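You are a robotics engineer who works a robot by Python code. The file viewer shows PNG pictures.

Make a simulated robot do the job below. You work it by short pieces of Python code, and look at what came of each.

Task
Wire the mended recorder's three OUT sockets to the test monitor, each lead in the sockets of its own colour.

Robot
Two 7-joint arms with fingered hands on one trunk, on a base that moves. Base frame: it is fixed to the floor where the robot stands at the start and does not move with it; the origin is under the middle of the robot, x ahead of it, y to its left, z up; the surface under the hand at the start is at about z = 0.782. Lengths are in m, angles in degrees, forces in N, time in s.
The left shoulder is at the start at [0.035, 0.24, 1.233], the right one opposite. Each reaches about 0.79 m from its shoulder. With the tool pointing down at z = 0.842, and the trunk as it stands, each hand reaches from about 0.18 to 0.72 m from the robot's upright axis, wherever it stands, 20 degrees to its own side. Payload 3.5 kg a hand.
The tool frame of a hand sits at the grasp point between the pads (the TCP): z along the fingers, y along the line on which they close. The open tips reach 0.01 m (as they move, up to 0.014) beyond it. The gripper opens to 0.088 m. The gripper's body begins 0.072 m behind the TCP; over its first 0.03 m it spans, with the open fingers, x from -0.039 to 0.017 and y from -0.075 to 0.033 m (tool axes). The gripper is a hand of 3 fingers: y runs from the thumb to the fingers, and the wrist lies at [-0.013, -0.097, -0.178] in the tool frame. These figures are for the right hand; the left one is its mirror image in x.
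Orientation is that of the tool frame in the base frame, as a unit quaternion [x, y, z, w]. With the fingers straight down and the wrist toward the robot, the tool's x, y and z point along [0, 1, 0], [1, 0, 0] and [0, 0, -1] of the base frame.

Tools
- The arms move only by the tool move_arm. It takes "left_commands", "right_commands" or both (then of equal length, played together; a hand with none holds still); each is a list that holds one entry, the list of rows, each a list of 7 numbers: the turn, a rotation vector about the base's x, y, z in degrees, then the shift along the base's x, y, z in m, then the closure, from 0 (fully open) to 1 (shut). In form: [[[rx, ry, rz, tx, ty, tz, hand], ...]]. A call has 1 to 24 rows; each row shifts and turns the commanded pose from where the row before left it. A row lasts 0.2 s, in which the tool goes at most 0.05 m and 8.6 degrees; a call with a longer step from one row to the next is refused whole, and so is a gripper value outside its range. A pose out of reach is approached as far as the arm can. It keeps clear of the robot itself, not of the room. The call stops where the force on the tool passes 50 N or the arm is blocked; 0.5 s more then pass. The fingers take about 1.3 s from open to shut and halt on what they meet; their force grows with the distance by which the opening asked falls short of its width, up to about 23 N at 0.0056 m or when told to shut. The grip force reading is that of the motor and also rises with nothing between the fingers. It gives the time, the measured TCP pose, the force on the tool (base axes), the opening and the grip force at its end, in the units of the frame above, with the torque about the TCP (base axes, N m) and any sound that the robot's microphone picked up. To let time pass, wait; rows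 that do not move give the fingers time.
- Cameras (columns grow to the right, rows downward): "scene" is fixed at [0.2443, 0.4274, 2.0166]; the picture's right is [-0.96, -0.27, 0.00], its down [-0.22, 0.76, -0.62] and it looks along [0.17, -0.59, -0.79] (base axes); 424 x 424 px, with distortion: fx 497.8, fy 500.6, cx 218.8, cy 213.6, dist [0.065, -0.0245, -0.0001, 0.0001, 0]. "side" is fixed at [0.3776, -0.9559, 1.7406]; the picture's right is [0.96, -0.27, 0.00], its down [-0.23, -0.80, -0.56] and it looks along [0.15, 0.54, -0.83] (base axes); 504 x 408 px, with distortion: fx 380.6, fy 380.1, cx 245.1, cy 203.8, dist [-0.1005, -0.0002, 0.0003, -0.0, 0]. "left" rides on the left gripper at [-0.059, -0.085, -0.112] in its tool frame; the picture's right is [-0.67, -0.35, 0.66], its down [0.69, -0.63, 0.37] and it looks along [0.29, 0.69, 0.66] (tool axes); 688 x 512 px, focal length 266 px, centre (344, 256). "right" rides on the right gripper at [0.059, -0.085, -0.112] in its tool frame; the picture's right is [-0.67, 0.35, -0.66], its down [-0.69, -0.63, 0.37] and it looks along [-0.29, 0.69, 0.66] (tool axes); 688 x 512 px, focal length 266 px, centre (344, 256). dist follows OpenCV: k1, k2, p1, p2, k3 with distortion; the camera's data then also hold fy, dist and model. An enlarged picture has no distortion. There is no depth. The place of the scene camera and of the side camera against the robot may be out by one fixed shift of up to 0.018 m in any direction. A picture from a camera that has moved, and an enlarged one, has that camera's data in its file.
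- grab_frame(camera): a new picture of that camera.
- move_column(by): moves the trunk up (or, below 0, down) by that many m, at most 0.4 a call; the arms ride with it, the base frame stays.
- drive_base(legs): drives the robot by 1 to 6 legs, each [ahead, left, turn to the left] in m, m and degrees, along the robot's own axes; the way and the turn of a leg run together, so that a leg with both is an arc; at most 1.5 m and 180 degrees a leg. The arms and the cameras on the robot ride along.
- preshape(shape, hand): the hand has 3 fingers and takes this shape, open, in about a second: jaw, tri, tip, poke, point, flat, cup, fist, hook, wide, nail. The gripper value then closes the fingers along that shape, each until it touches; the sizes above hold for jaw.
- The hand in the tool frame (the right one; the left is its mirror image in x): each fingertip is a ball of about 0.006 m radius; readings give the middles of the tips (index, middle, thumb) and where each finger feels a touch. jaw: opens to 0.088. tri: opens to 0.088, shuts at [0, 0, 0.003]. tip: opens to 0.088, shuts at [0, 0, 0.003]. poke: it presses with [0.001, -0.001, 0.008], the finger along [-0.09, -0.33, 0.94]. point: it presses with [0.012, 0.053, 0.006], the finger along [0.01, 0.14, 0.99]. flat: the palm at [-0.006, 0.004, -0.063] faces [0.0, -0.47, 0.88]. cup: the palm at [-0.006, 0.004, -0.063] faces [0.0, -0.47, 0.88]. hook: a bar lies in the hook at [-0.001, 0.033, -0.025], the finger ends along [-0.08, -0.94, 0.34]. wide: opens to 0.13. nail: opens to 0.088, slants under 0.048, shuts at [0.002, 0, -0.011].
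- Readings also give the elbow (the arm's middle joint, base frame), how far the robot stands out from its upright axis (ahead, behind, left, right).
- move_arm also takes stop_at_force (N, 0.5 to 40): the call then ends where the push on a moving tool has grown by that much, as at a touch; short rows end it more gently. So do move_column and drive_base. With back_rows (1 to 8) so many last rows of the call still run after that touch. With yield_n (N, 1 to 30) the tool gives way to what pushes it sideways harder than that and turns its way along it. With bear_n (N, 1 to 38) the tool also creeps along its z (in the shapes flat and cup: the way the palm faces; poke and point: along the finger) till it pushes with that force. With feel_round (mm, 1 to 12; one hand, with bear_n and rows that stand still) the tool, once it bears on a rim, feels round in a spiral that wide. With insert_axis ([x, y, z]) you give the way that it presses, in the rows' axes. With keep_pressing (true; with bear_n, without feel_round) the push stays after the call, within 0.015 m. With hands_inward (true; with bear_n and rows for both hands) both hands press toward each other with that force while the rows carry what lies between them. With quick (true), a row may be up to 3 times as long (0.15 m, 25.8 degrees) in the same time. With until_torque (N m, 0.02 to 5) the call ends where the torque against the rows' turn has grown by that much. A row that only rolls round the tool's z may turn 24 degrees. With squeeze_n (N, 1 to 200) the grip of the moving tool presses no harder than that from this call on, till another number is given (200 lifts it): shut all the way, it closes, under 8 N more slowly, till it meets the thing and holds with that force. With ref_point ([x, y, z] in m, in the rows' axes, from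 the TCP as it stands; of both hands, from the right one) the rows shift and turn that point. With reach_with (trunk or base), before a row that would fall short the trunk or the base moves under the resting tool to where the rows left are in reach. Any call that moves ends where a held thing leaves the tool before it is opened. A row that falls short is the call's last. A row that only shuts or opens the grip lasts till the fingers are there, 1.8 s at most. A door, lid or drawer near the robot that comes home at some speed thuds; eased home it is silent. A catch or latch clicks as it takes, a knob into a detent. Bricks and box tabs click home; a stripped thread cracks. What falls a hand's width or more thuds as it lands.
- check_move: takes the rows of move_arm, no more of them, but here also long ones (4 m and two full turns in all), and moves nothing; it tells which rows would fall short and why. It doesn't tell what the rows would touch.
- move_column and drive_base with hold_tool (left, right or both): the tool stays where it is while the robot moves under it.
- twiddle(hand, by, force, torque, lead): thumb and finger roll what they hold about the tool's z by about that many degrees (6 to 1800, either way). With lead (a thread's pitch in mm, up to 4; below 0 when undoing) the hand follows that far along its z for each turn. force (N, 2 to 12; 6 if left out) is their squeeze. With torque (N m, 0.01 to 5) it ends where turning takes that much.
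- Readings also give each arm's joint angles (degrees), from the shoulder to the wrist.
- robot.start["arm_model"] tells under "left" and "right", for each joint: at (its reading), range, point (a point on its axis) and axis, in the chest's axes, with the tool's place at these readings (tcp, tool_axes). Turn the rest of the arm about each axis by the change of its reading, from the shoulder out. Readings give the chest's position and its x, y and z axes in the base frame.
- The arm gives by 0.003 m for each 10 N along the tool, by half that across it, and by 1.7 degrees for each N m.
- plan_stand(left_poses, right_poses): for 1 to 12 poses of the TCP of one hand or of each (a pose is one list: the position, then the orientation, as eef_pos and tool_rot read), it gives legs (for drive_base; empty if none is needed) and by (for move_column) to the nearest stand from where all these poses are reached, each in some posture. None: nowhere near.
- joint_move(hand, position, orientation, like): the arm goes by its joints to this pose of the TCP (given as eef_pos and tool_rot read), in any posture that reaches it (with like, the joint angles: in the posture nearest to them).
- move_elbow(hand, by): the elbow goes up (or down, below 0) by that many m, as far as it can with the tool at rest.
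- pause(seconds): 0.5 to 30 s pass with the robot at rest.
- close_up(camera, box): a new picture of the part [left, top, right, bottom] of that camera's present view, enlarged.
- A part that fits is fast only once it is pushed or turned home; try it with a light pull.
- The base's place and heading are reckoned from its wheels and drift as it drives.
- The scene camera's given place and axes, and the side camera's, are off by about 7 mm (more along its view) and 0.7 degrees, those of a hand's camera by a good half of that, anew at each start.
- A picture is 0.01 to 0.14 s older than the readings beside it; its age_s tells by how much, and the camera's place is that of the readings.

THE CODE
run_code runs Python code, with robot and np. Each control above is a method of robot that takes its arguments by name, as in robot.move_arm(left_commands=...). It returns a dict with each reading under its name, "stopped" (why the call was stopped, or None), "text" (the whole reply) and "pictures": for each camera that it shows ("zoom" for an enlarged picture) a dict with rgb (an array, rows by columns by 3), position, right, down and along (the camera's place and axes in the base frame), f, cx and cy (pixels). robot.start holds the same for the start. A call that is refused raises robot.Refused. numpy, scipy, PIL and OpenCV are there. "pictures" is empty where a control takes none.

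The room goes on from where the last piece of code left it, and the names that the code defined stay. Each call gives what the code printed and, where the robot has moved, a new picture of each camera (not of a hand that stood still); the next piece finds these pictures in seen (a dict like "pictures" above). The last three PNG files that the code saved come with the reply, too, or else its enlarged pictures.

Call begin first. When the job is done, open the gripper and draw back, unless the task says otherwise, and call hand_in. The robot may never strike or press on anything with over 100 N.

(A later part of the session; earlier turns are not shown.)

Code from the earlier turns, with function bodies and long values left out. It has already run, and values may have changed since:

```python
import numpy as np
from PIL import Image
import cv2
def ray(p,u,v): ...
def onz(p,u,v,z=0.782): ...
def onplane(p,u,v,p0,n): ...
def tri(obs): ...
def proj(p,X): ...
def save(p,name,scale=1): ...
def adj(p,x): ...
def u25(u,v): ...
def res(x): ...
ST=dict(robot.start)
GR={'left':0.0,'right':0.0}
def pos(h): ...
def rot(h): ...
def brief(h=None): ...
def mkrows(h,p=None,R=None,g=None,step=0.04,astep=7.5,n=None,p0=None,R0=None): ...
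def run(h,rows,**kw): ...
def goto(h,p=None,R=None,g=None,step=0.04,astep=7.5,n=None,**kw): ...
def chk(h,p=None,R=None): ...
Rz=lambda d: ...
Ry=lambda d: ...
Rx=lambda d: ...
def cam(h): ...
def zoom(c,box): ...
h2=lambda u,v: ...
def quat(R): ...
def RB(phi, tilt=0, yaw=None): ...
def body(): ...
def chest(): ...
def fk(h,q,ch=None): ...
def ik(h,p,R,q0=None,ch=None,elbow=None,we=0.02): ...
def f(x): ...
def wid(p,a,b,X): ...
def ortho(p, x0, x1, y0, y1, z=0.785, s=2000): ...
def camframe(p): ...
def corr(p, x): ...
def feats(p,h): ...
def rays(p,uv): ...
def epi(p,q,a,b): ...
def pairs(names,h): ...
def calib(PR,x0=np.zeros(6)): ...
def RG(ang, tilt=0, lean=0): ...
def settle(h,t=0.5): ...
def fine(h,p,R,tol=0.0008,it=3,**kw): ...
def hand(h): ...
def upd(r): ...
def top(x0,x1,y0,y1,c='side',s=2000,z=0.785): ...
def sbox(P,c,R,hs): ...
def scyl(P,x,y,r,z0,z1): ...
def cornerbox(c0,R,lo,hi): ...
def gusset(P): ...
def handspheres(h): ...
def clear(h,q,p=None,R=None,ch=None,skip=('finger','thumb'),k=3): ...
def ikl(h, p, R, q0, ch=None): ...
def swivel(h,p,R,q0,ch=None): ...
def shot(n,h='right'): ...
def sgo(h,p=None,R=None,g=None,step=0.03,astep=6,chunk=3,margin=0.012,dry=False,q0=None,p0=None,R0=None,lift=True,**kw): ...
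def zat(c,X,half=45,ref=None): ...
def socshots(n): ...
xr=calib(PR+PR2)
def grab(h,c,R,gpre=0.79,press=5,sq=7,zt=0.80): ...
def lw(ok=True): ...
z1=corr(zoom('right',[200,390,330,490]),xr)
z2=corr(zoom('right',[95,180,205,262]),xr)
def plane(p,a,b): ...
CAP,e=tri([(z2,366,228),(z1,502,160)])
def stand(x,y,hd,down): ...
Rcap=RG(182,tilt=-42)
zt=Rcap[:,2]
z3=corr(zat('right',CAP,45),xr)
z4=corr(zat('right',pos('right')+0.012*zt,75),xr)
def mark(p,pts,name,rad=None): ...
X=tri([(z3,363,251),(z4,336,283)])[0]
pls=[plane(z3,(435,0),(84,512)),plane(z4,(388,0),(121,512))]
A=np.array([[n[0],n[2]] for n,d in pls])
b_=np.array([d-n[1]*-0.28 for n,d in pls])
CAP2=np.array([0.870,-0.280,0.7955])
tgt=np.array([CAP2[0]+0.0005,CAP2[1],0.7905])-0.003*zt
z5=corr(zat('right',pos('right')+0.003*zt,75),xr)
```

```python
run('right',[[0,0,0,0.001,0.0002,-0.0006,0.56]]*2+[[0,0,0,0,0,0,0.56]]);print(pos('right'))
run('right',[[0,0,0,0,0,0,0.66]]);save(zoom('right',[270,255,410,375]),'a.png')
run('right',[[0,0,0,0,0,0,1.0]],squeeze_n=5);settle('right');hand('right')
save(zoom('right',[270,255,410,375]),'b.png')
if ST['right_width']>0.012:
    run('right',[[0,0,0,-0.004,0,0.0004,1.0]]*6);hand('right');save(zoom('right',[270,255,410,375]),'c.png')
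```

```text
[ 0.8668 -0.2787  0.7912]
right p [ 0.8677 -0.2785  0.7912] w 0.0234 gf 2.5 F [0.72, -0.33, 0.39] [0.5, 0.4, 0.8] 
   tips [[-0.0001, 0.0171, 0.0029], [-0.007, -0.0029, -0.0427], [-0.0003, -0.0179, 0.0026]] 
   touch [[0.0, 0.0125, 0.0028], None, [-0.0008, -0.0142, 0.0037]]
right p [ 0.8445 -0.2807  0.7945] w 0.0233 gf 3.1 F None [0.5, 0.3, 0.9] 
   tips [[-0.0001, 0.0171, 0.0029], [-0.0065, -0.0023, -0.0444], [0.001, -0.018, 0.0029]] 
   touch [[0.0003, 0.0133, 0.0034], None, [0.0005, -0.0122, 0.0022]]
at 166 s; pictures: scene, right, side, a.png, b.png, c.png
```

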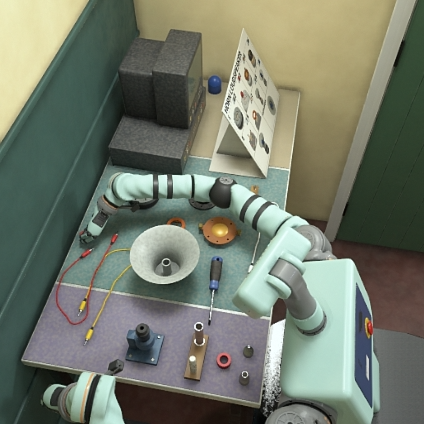

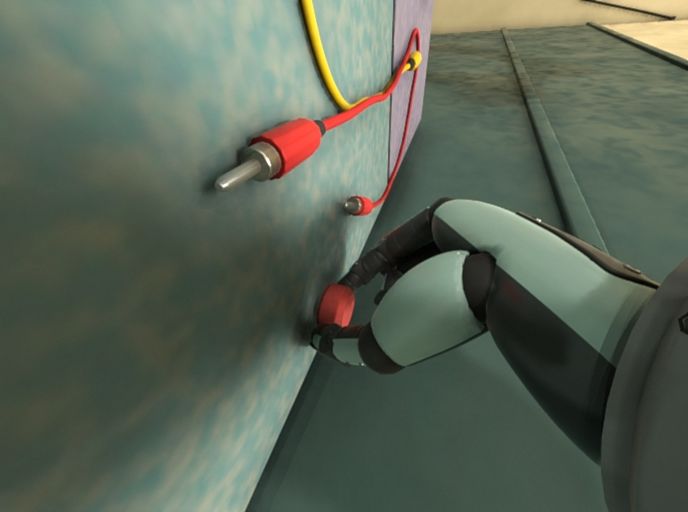

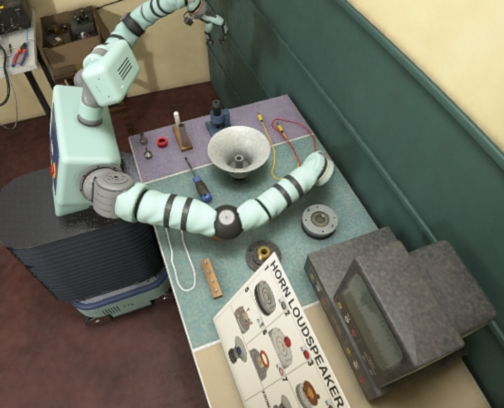

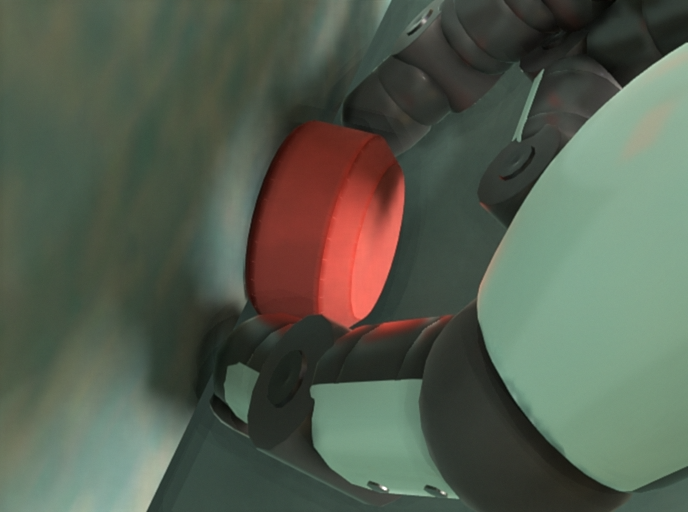

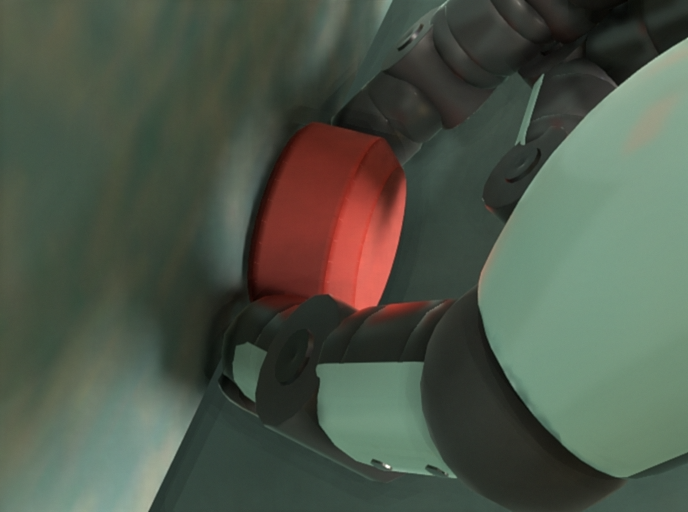

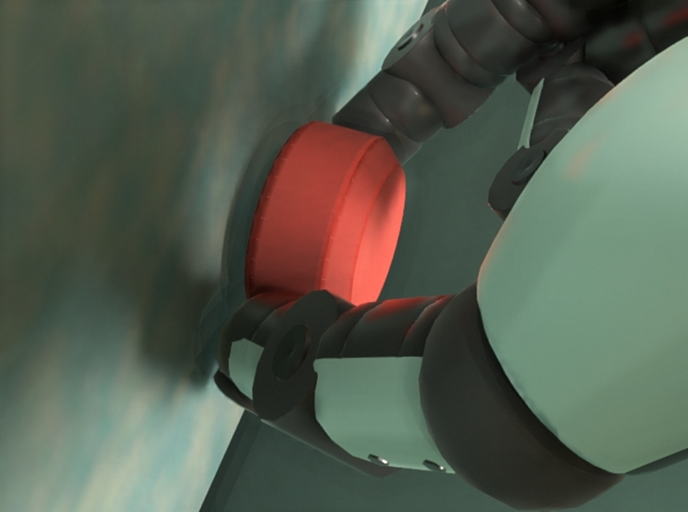

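```python
goto('right',[0.832,-0.305,0.795],Rcap,step=0.005)
r=run('right',[[0,0,0,0,0,-0.001,1.0]]*6,stop_at_force=1.5);hand('right')
run('right',[[0,0,0,0,0,0,0.56]]);settle('right');hand('right')
ok=sgo('right',pos('right')-0.02*zt+[0,0,0.03],Rcap,step=0.012)
upd(robot.move_elbow(hand='right',by=0.05))
ok=sgo('right',[0.79,-0.32,0.91],RG(150,tilt=-25))
ok=ok and sgo('right',[0.79,-0.28,0.90],RG(80,tilt=0))
upd(robot.preshape(shape='nail',hand='right'));GR['right']=0
run('right',[[0,0,0,0,0,0,0.74]]);settle('right');hand('right')
```

```text
stopped: stopped in row 5 (right hand): the force on the tool changed by as much as was asked; the commanded pose now lies on the row's line, as far along as the tool got
right p [ 0.8316 -0.3032  0.7904] w 0.0238 gf 2.9 F None [-0.1, -0.1, -0.2] 
   tips [[-0.0001, 0.0171, 0.0029], [-0.0071, -0.0017, -0.0445], [-0.0004, -0.0182, 0.0017]] 
   touch [[0.0007, 0.0131, 0.0043], None, [-0.0002, -0.0132, 0.0017]]
right p [ 0.8317 -0.3032  0.7905] w 0.0384 gf 0.2 F [-0.07, 0.31, 0.3] [1.3, -0.4, 0.4] 
   tips [[0.0001, 0.0257, 0.0025], [-0.007, -0.0025, -0.0396], [-0.0001, -0.0256, 0.0031]] 
   touch [None, None, [0.0028, -0.0291, 0.0104]]
HALT before [ 0.8217 -0.3036  0.8241] (0.005, 'cam', 'mag') ik 0.0002 [ 90.  65. -48.  65. 125. -62. -74.]
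right at [ 0.7893 -0.3198  0.9119] q [129.  74. -98.  73. 127. -56. -25.] el [0.4161, -0.488, 1.0642] worst (0.018, 'cam', 'mag') now (0.073, 'palm', 'rail')
right at [ 0.7923 -0.2791  0.8984] q [ 144.   59. -122.   70.  117.  -65.   71.] el [0.4339, -0.4107, 1.1036] worst (0.042, 'palm', 'rail') now (0.042, 'palm', 'rail')
right p [ 0.7923 -0.2791  0.8984] w 0.0235 gf 0.1 F [0.23, -0.03, 0.14] [0.7, -0.1, 0.5] 
   tips [[0.0017, 0.0171, -0.0113], [-0.007, -0.0025, -0.0396], [0.0004, -0.0181, -0.0117]] 
   touch None
at 184 s; pictures: scene, right, side
```

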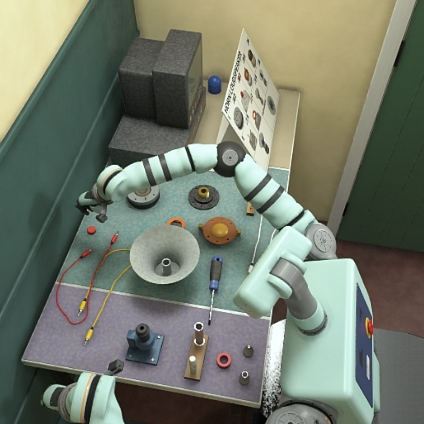

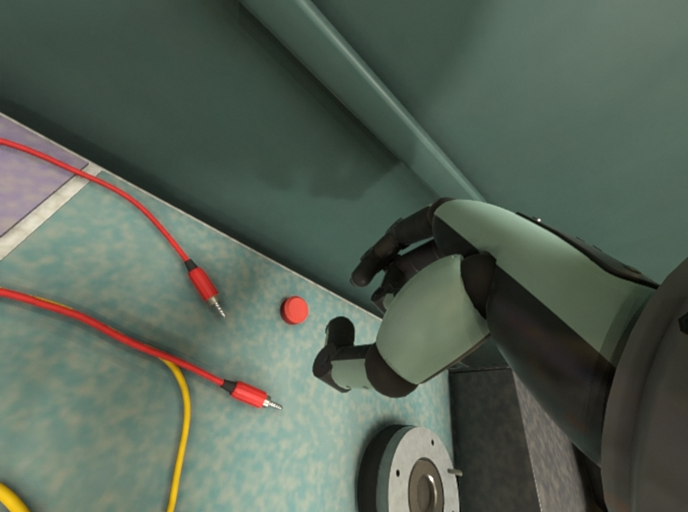

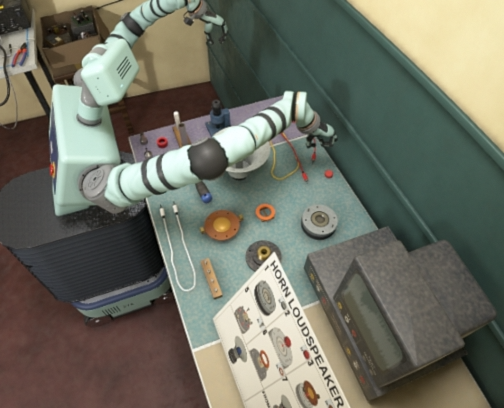

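```python
shot('t');zA=corr(zoom('right',[150,240,260,322]),xr);save(zA,'a.png')
ok=sgo('right',[0.812,-0.232,0.825],RG(64),step=0.02)
shot('t2');zB=corr(zat('right',[0.815,-0.225,0.786],65),xr);save(zB,'b.png')
```

```text
right at [ 0.8105 -0.2316  0.8265] q [ 136.   45. -122.   61.  113.  -71.   96.] el [0.4727, -0.3482, 1.0728] worst (0.024, 'palm', 'rail') now (0.025, 'palm', 'rail')
at 187 s; pictures: scene, right, side, a.png, b.png
```

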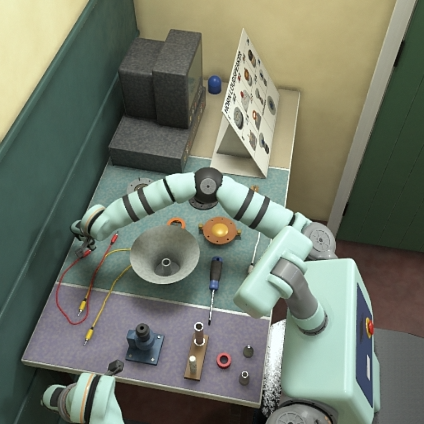

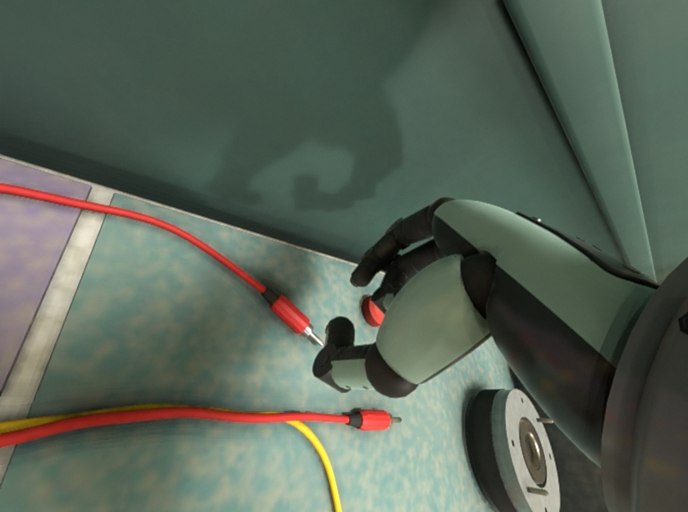

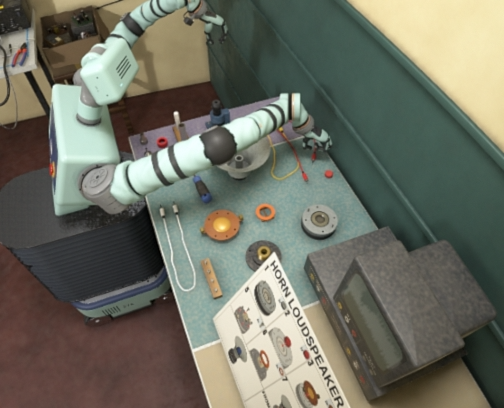

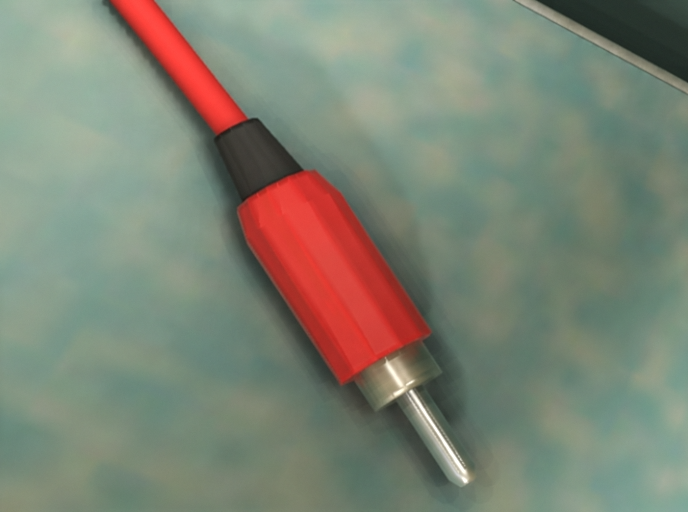

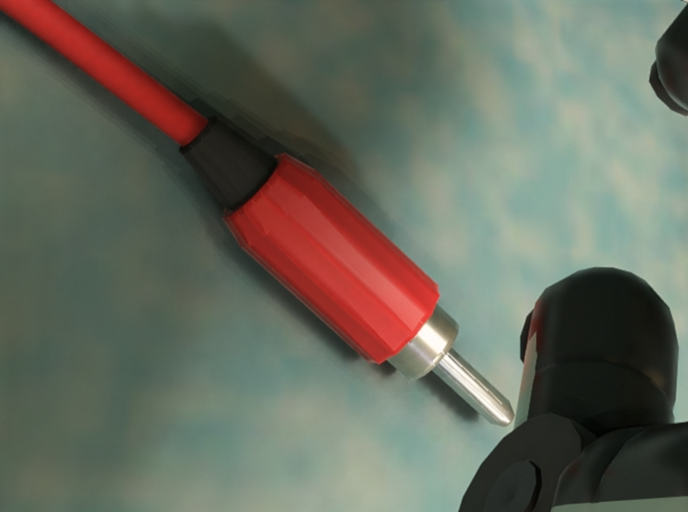

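```python
Q=[]
for a_,b_ in[((466,484),(509,422)),((386,358),(408,323)),((277,190),(253,184)),((236,129),(196,132))]:
    X,e=tri([(zA,*a_),(zB,*b_)]);Q.append(X);print(X,e,onz(zB,*b_,.7865))
Q=np.array([onz(zB,*b_,.7865) for b_ in[(509,422),(408,323),(253,184),(196,132)]]);print(np.linalg.norm(Q-Q[0],axis=1))
d=(Q[3]-Q[0]);d/=np.linalg.norm(d);hd=np.degrees(np.arctan2(d[1],d[0]));c=Q[1]+d*0.012;print(hd,c)
def ngrab(h,c,R,g=0.74,press=3,sq=5,zt=0.79):
    p=np.array([c[0],c[1],zt])-R@[0.001,0,-0.011]*[1,1,0]
    if not sgo(h,p+[0,0,0.008],R,step=0.012,margin=0.005): return False
    fine(h,p,R,it=2,step=0.003)
    run(h,[[0,0,0,0,0,0,g]]*8,bear_n=press);hand(h)
    return True
if ngrab('right',c,RG(hd)):
    save(zoom('right',[280,255,420,375]),'a.png')
    run('right',[[0,0,0,0,0,0,1.0]]*3,bear_n=3,squeeze_n=5);hand('right')
    save(zoom('right',[280,255,420,375]),'b.png')
    run('right',[[0,0,0,0,0,0.006,1.0]]*2);settle('right',1);hand('right')
    save(zoom('right',[280,255,420,375]),'c.png')
```

```text
[ 0.7997 -0.2502  0.7856] [0.0001 0.0001] [ 0.7995 -0.2496  0.7865]
[ 0.8087 -0.2338  0.7867] [0.0001 0.0001] [ 0.8089 -0.234   0.7865]
[ 0.8213 -0.2122  0.7856] [0. 0.] [ 0.8209 -0.2118  0.7865]
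[ 0.8254 -0.2042  0.786 ] [0.0001 0.0001] [ 0.8251 -0.204   0.7865]
[0.     0.0182 0.0434 0.0523]
60.68703527557683 [ 0.8148 -0.2235  0.7865]
right at [ 0.8151 -0.2258  0.7978] q [ 133.   42. -123.   59.  112.  -70.  101.] el [0.4776, -0.331, 1.053] worst (0.027, 'palm', 'rail') now (0.035, 'palm', 'wall')
fine err [ 0.5823  1.1848 -0.5   ]
right p [ 0.8147 -0.2245  0.7807] w 0.0235 gf 0.0 F [0.2, 0.07, 0.08] [-0.2, 0.3, 1.0] 
   tips [[0.0017, 0.0171, -0.0113], [-0.007, -0.0025, -0.0396], [0.0004, -0.0181, -0.0117]] 
   touch None
right p [ 0.815  -0.2251  0.7786] w 0.0068 gf 4.6 F [1.22, -0.34, 3.43] [-0.5, -0.8, 2.6] 
   tips [[0.0031, 0.0079, -0.009], [-0.0071, -0.003, -0.0466], [0.0013, -0.0122, -0.0123]] 
   touch [[0.002, 0.004, -0.0078], None, [0.0011, -0.0061, -0.0088]]
right p [ 0.8146 -0.2248  0.7902] w 0.0054 gf 4.7 F [0.25, -0.01, -0.1] [-0.9, -0.4, 0.3] 
   tips [[0.0025, 0.0068, -0.0094], [-0.0071, -0.0014, -0.048], [0.0023, -0.012, -0.0107]] 
   touch [[-0.0001, 0.0028, -0.006], None, [0.0002, -0.0072, -0.0055]]
at 197 s; pictures: scene, right, side, a.png, b.png, c.png
```

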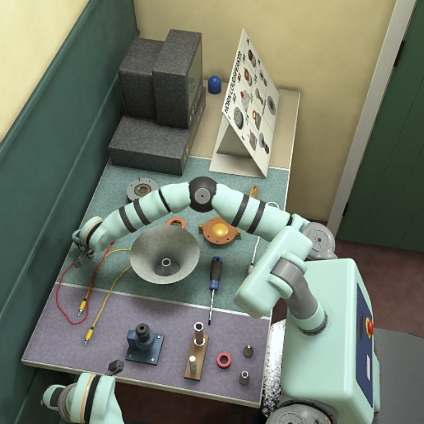

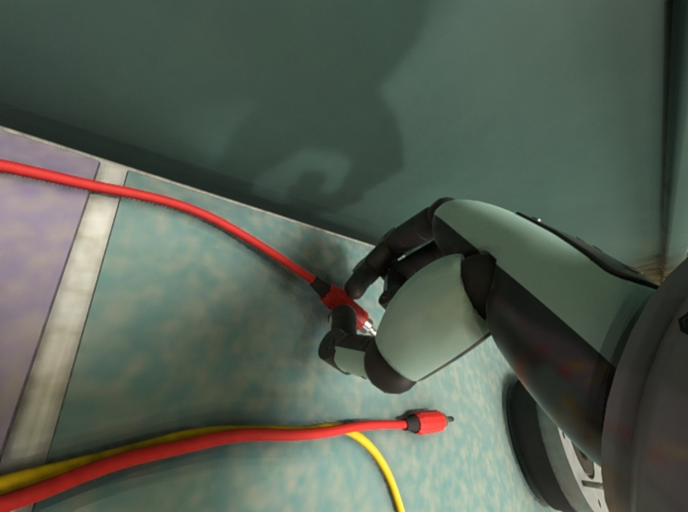

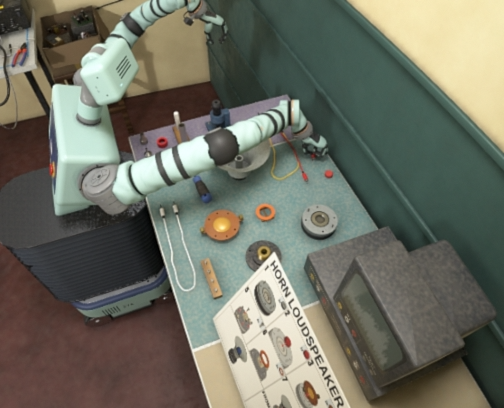

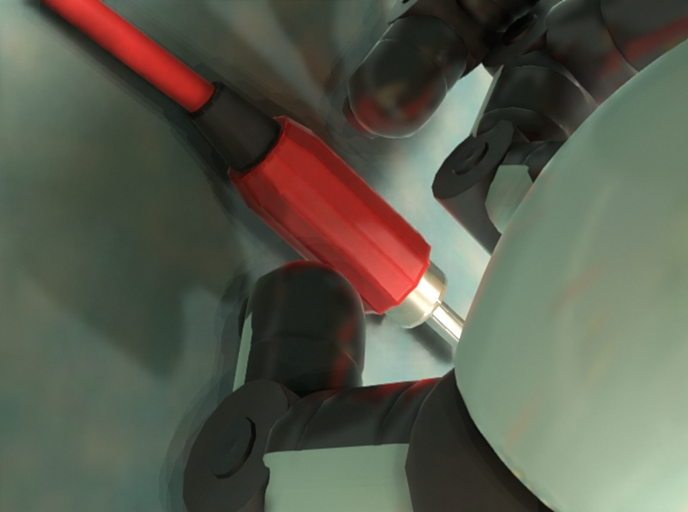

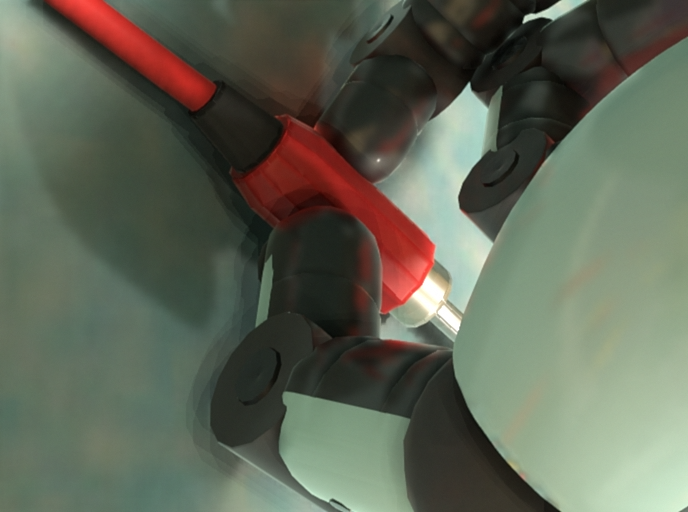

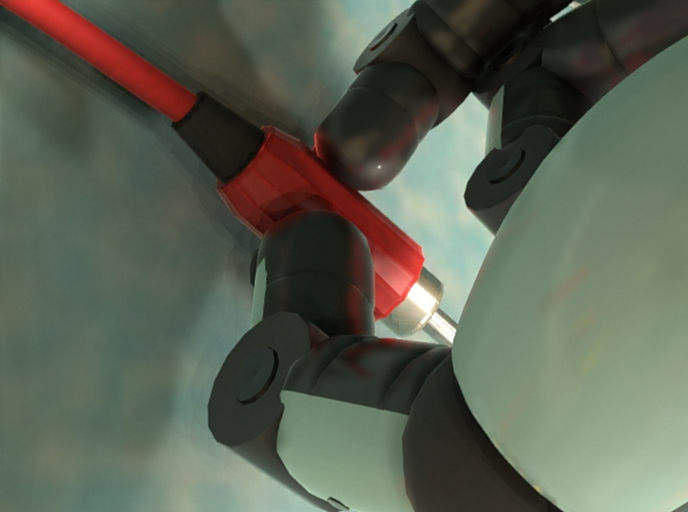

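```python
ims=[]
for i in range(4):
    r=upd(robot.pause(seconds=3));hand('right');ims.append(zoom('right',[300,265,390,355])['rgb'])
    if r['stopped']: print(r['stopped']);break
Image.fromarray(np.hstack([i[:,90:600] for i in ims])).resize((400*len(ims),400)).save('a.png')
save(zoom('side',[285,122,345,172]),'b.png',1.5);save(zoom('scene',[58,218,118,278]),'c.png',1.5)
```

```text
right p [ 0.8146 -0.2248  0.7901] w 0.0054 gf 4.9 F [0.0, 0.03, -0.24] [0.1, 0.3, 0.8] 
   tips [[0.0025, 0.0068, -0.0094], [-0.0071, -0.0014, -0.048], [0.0023, -0.012, -0.0107]] 
   touch [[-0.0005, 0.0034, -0.006], None, [0.0, -0.0082, -0.0049]]
right p [ 0.8146 -0.2248  0.7901] w 0.0053 gf 5.0 F [0.14, 0.04, -0.14] [-0.3, 0.3, 0.0] 
   tips [[0.0025, 0.0068, -0.0094], [-0.0071, -0.0014, -0.048], [0.0031, -0.0117, -0.0111]] 
   touch [[0.0006, 0.0034, -0.0057], None, [-0.0004, -0.0083, -0.0055]]
right p [ 0.8146 -0.2248  0.7901] w 0.0053 gf 5.8 F [0.06, 0.09, -0.06] [-0.5, 0.4, -0.6] 
   tips [[0.0033, 0.0071, -0.0102], [-0.0071, -0.0014, -0.048], [0.0017, -0.0106, -0.0122]] 
   touch [[0.0013, 0.0039, -0.0051], None, [-0.001, -0.0067, -0.0064]]
right p [ 0.8146 -0.2248  0.7901] w 0.0055 gf 5.4 F [0.01, -0.19, -0.15] [-0.6, 0.1, -0.8] 
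   tips [[0.0033, 0.0071, -0.0102], [-0.0071, -0.0014, -0.048], [0.0027, -0.0119, -0.0113]] 
   touch [[-0.0003, 0.0046, -0.0061], None, [-0.0007, -0.0068, -0.0045]]
at 209 s; pictures: scene, side, a.png, b.png, c.png
```

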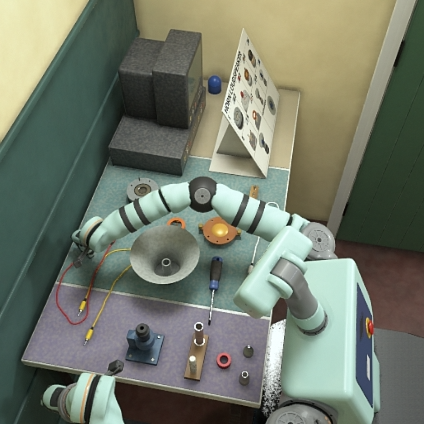

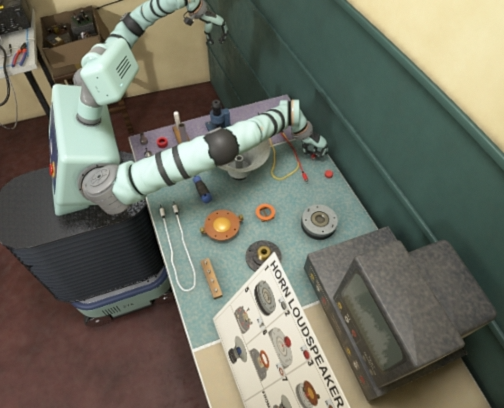

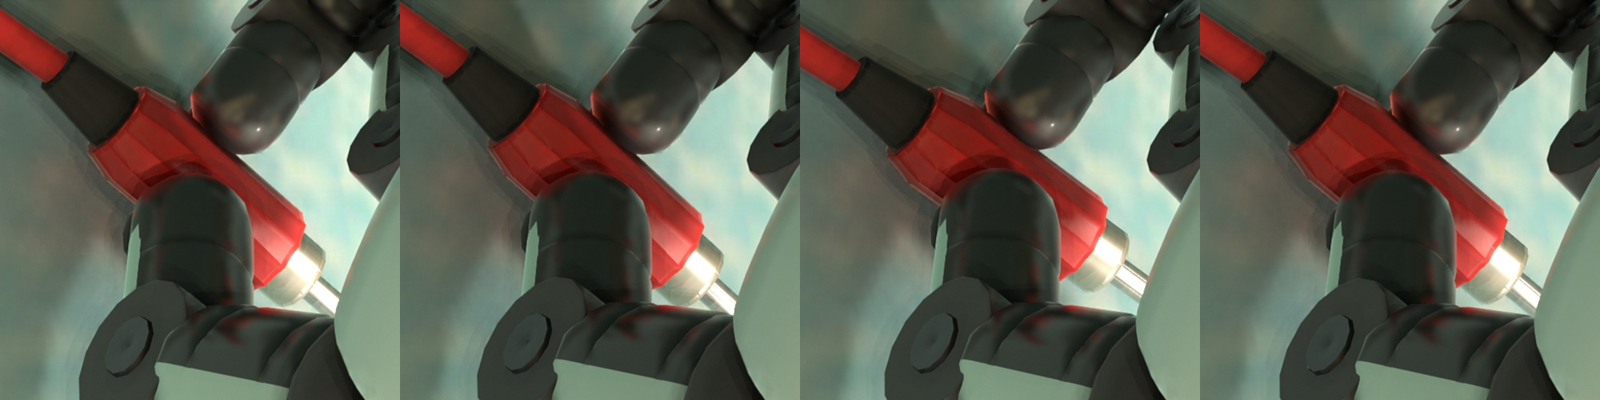

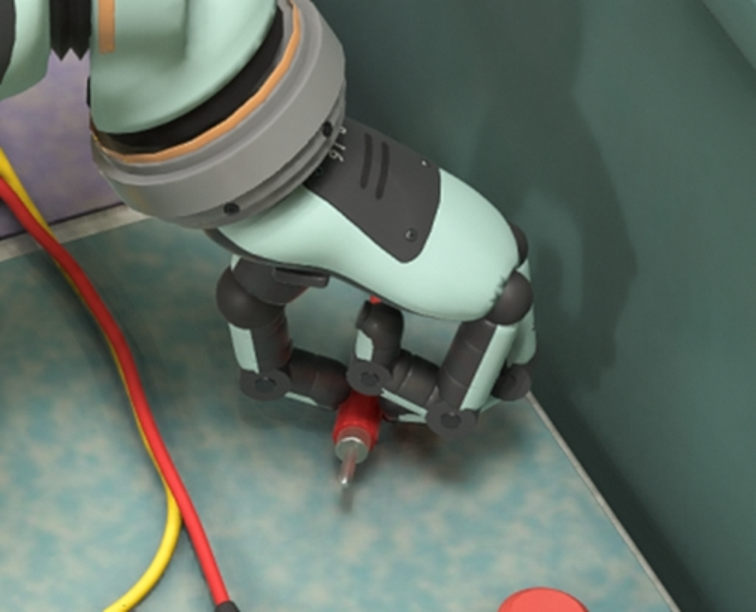

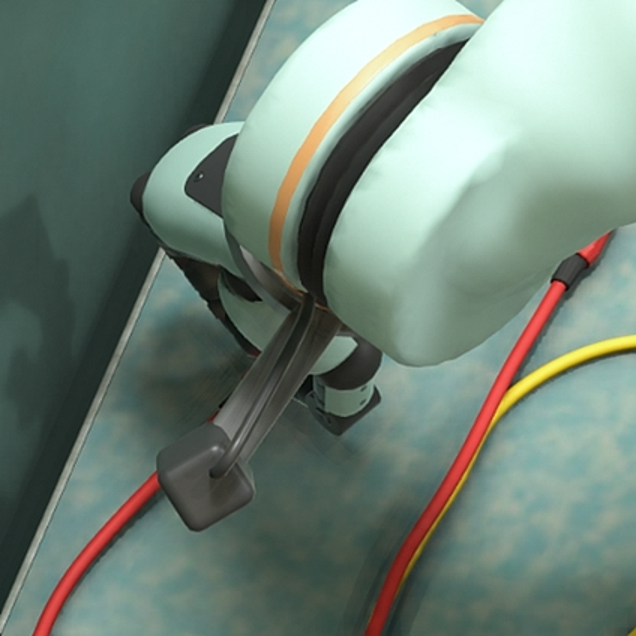

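```python
goto('right',pos('right')+[0,0,-0.005],step=0.003)
ims=[]
for s in(8,12,16):
    r=run('right',[[0,0,0,0,0,0,1.0]]*10,squeeze_n=s);print(s);hand('right');ims.append(zoom('right',[300,265,390,355])['rgb'])
    if r['stopped'] or ST['right_width']<0.001: break
Image.fromarray(np.hstack([i[:,90:600] for i in ims])).resize((400*len(ims),400)).save('a.png')
save(zoom('side',[295,130,335,165]),'b.png',1.5)
```

```text
8
right p [ 0.8151 -0.2247  0.7864] w 0.004 gf 8.0 F [-0.23, -0.29, -0.06] [-1.0, -0.2, -0.1] 
   tips [[0.003, 0.0067, -0.0102], [-0.0071, -0.0027, -0.0491], [0.0026, -0.0119, -0.0112]] 
   touch [[-0.0003, 0.0025, -0.0065], None, [-0.0004, -0.0082, -0.0055]]
12
right p [ 0.8151 -0.2247  0.7864] w 0.0036 gf 12.1 F [-0.06, 0.12, -0.11] [-0.8, 0.3, -0.3] 
   tips [[0.0051, 0.0071, -0.0097], [-0.0071, -0.0027, -0.0491], [0.003, -0.0111, -0.0108]] 
   touch [[0.0013, 0.0051, -0.0048], None, [0.0023, -0.0078, -0.0046]]
16
right p [ 0.8151 -0.2247  0.7864] w 0.0027 gf 15.8 F [-0.29, -0.2, -0.13] [0.5, -0.1, 0.6] 
   tips [[0.0049, 0.0057, -0.0099], [-0.0071, -0.0027, -0.0491], [0.0034, -0.0115, -0.0095]] 
   touch [[0.0008, 0.0029, -0.0055], None, [0.0004, -0.0081, -0.0044]]
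at 216 s; pictures: scene, right, side, a.png, b.png
```

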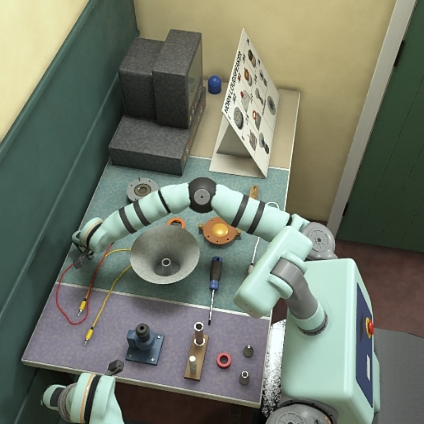

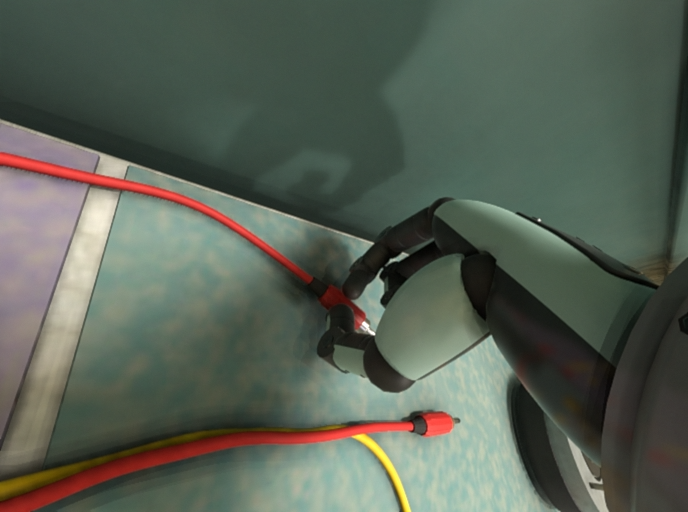

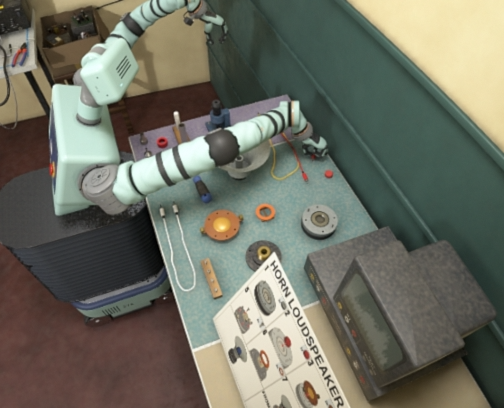

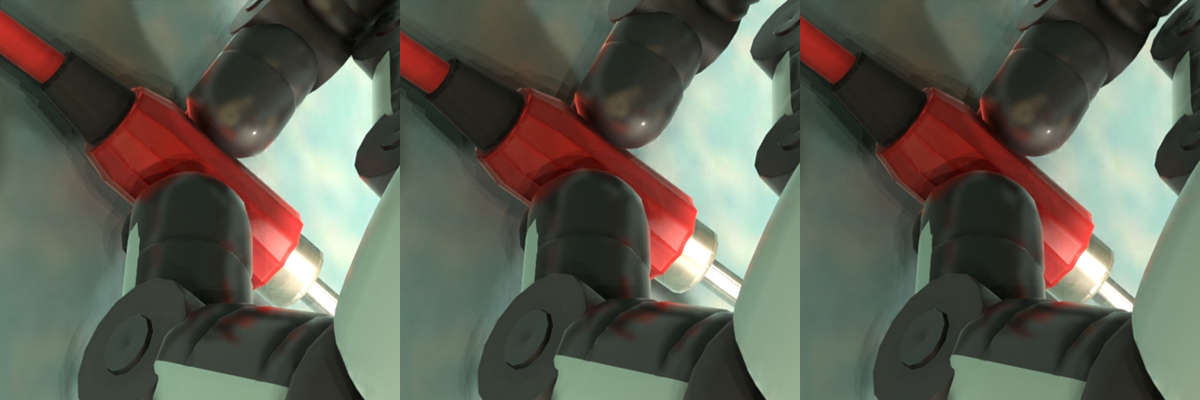

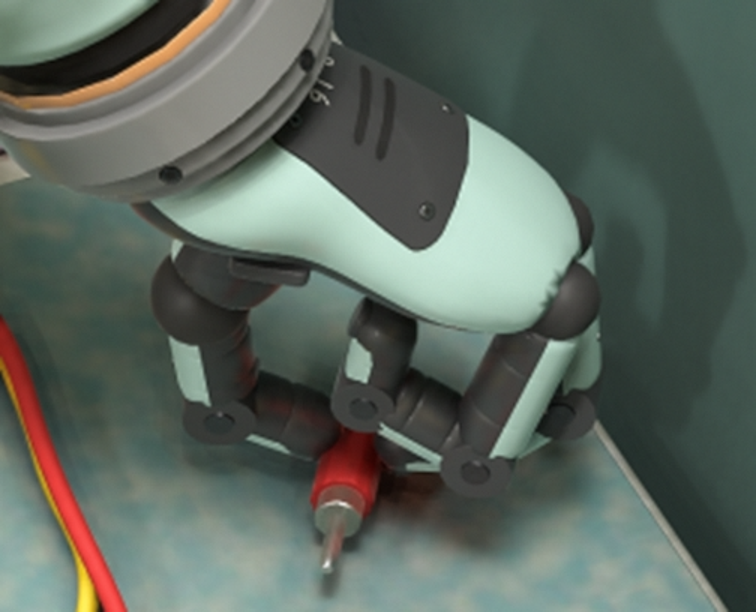

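```python
run('right',[[0,0,0,0,0,0,1.0]]*2,squeeze_n=8)
def strip(ims,name,sz=340): Image.fromarray(np.hstack([i[:,88:600] for i in ims])).resize((sz*len(ims),sz)).save(name)
def grip(): return zoom('right',[290,255,400,365])['rgb']
ims=[grip()]
ok=lw(sgo('right',[0.808,-0.215,0.85],RG(68,tilt=-10,lean=6),step=0.012,astep=3,margin=0.008));ims.append(grip())
if ok: ok=lw(sgo('right',[0.795,-0.17,0.92],RG(80,tilt=-15,lean=18),step=0.012,astep=3));ims.append(grip())
if ok: upd(robot.move_column(by=0.06,hold_tool='both'));body();ims.append(grip())
hand('right');strip(ims,'a.png')
save(zoom('side',[225,60,345,190]),'b.png');save(zoom('scene',[30,200,170,360]),'c.png',1.5)
```

```text
right at [ 0.8075 -0.2154  0.8478] q [ 138.   40. -122.   61.  109.  -78.   96.] el [0.469, -0.3208, 1.0767] worst (0.022, 'palm', 'rail') now (0.024, 'palm', 'rail')
right at [ 0.7933 -0.1708  0.9196] q [ 149.   42. -121.   73.   98.  -77.   95.] el [0.4461, -0.319, 1.1132] worst (0.027, 'palm', 'rail') now (0.056, 'palm', 'rail')
base [0.0105, -0.1014, 5.4] chest [0.0841, -0.0915, 1.0153] tilt 18.6 travel [-0.106, 0.348] out [0.809, 0.245, 0.536, 0.313]
right p [ 0.7943 -0.1707  0.9202] w 0.0034 gf 7.9 F None [0.1, 0.4, 0.0] 
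   tips [[0.005, 0.0067, -0.0103], [-0.0071, -0.0027, -0.0491], [0.003, -0.0113, -0.0109]] 
   touch [[0.0013, 0.0041, -0.0052], None, [-0.0005, -0.0068, -0.0051]]
at 224 s; pictures: scene, right, side, a.png, b.png, c.png
```

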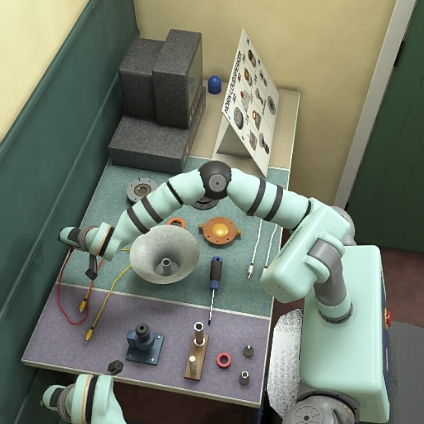

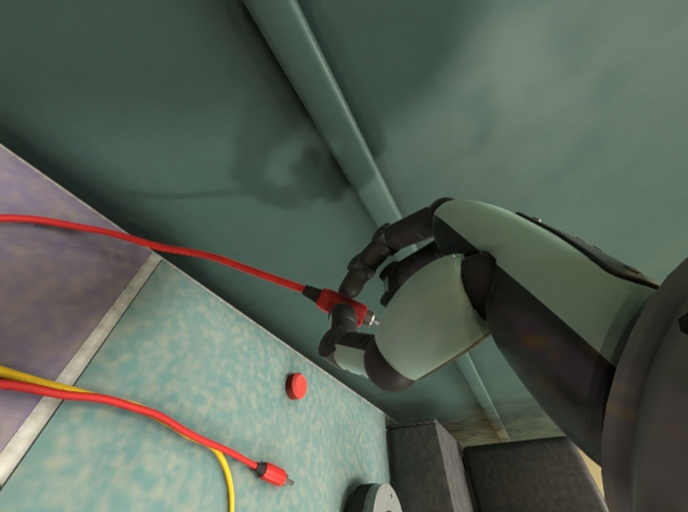

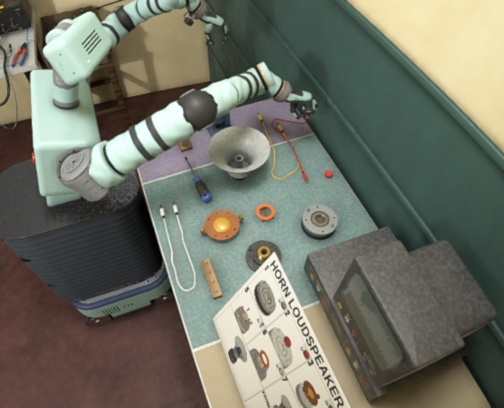

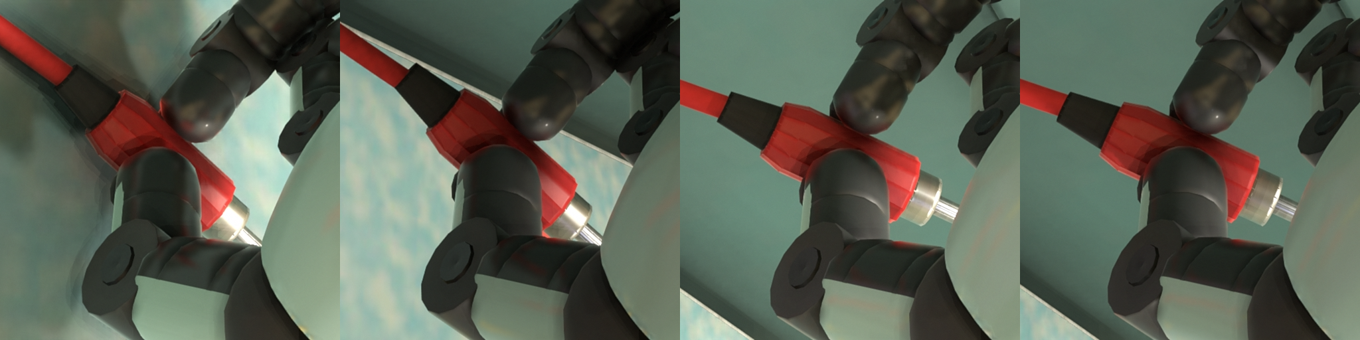

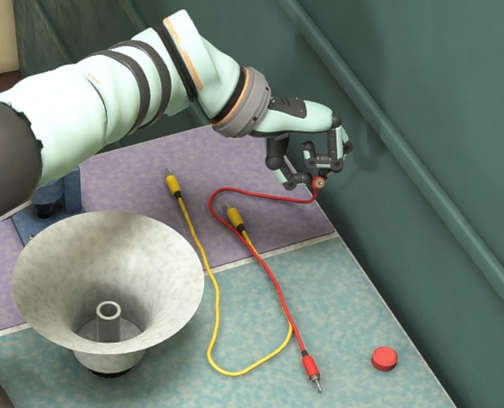

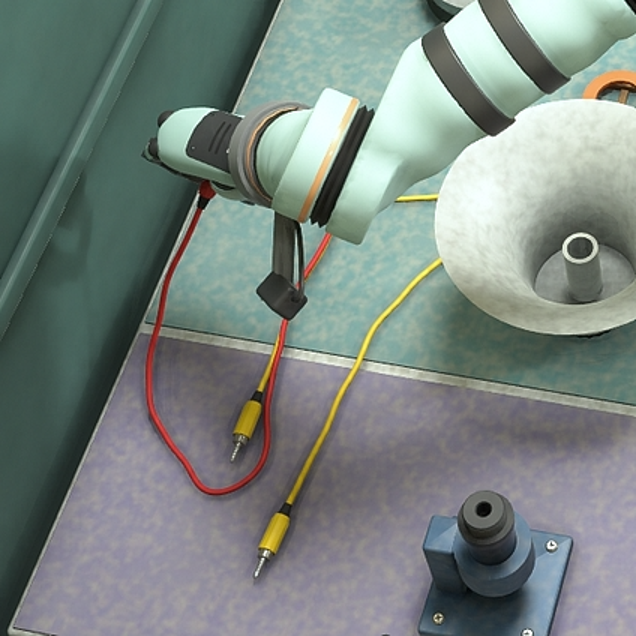

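```python
ims=[]
for p,R in[([0.78,-0.13,0.98],RG(90,tilt=-28,lean=28)),([0.762,-0.11,1.05],RG(98,tilt=-36,lean=34)),([0.755,-0.12,1.11],RG(100,tilt=-40,lean=38))]:
    ok=lw(sgo('right',p,R,step=0.012,astep=3));ims.append(grip())
    if not ok:break
hand('right');strip(ims,'a.png')
save(zoom('side',[225,60,345,190]),'b.png');save(zoom('scene',[10,180,170,360]),'c.png',1.5)
```

```text
right at [ 0.7794 -0.1299  0.9822] q [ 140.   34. -124.   74.   80.  -68.   93.] el [0.4224, -0.2901, 1.1835] worst (0.061, 'palm', 'rail') now (0.092, 'palm', 'wall')
right at [ 0.7604 -0.1126  1.0488] q [ 147.   39. -122.   83.   70.  -66.   86.] el [0.3988, -0.3106, 1.2158] worst (0.097, 'cam', 'clamp') now (0.123, 'cam', 'clamp')
right at [ 0.7548 -0.1183  1.1116] q [ 151.   44. -120.   84.   70.  -63.   76.] el [0.382, -0.3302, 1.2355] worst (0.126, 'palm', 'wall') now (0.136, 'palm', 'wall')
right p [ 0.7548 -0.1183  1.1116] w 0.0032 gf 8.6 F None [1.5, -0.9, -0.4] 
   tips [[0.005, 0.0067, -0.0103], [-0.0071, -0.0027, -0.0491], [0.0033, -0.0104, -0.0109]] 
   touch [[0.0035, 0.0038, -0.0055], None, [0.0, -0.0067, -0.0044]]
at 232 s; pictures: scene, right, side, a.png, b.png, c.png
```

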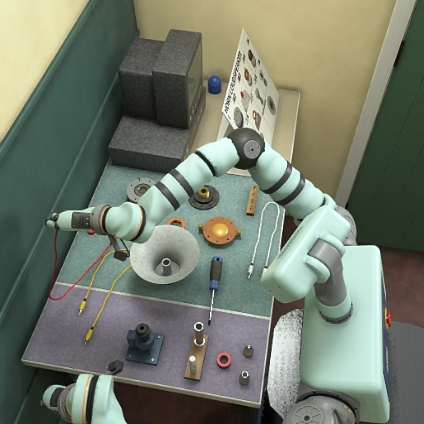

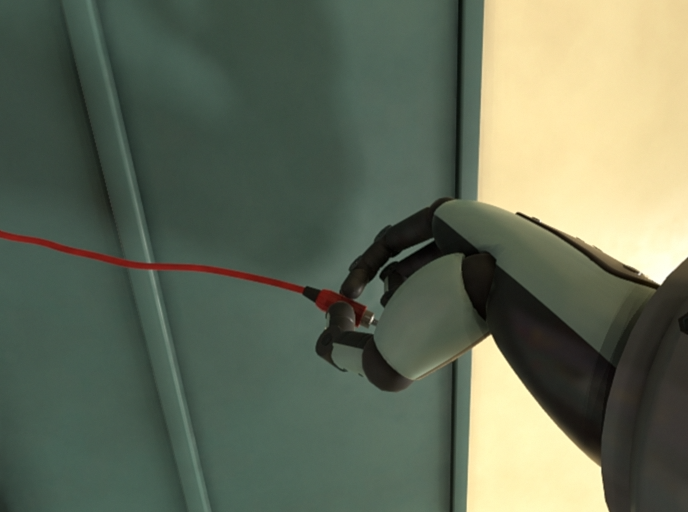

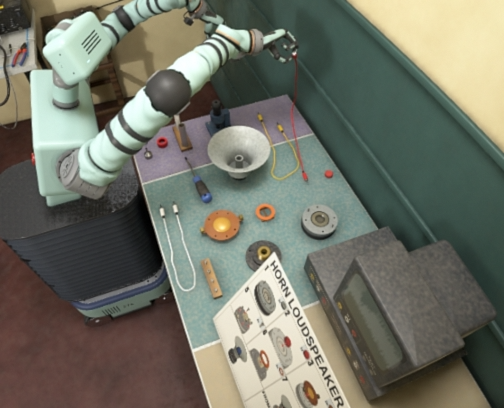

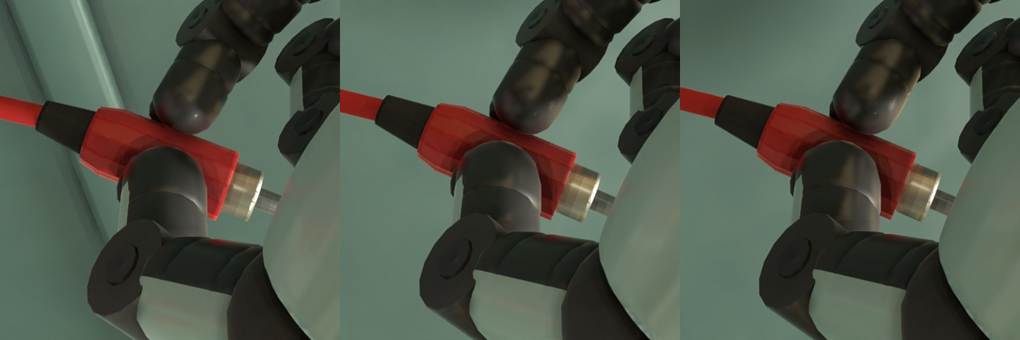

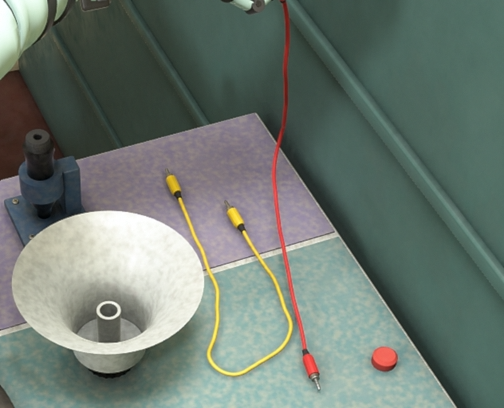

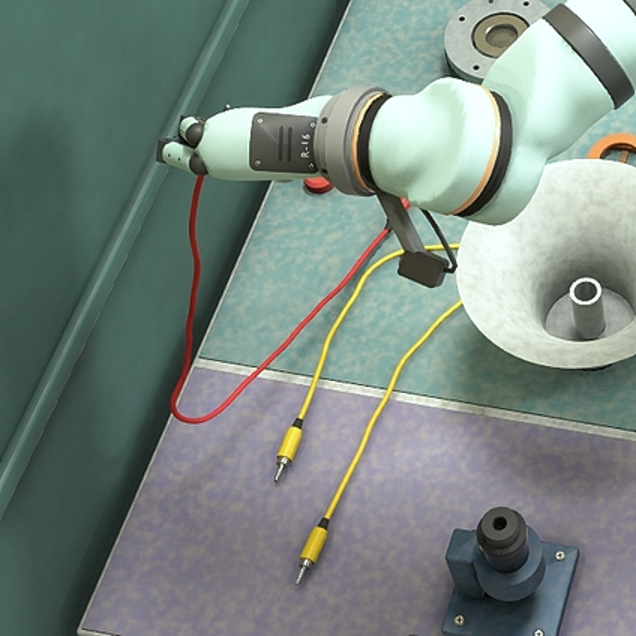

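```python
ims=[]
for p,R in[([0.745,-0.22,1.06],RG(115,tilt=-36,lean=30)),([0.73,-0.31,0.96],RG(138,tilt=-25,lean=18))]:
    ok=lw(sgo('right',p,R,step=0.012,astep=3));ims.append(grip())
    if not ok:break
hand('right');strip(ims,'a.png')
save(zoom('side',[225,90,365,230]),'b.png');save(zoom('scene',[30,170,190,350]),'c.png',1.5)
```

```text
right at [ 0.7471 -0.2227  1.0589] q [ 147.   66. -121.   99.   58.  -45.   64.] el [0.367, -0.4512, 1.208] worst (0.138, 'palm', 'wall') now (0.141, 'cam', 'horn')
right at [ 0.7311 -0.3094  0.9589] q [ 130.   83. -116.   95.  108.  -20.  -13.] el [0.3457, -0.527, 1.1474] worst (0.086, 'cam', 'horn') now (0.086, 'cam', 'horn')
right p [ 0.7311 -0.3094  0.9589] w 0.0034 gf 7.7 F None [-0.3, -0.9, 0.1] 
   tips [[0.0036, 0.0074, -0.0105], [-0.0071, -0.0027, -0.0491], [0.0036, -0.0119, -0.0112]] 
   touch [[-0.0009, 0.0033, -0.0053], None, [0.0002, -0.0084, -0.004]]
at 242 s; pictures: scene, right, side, a.png, b.png, c.png
```

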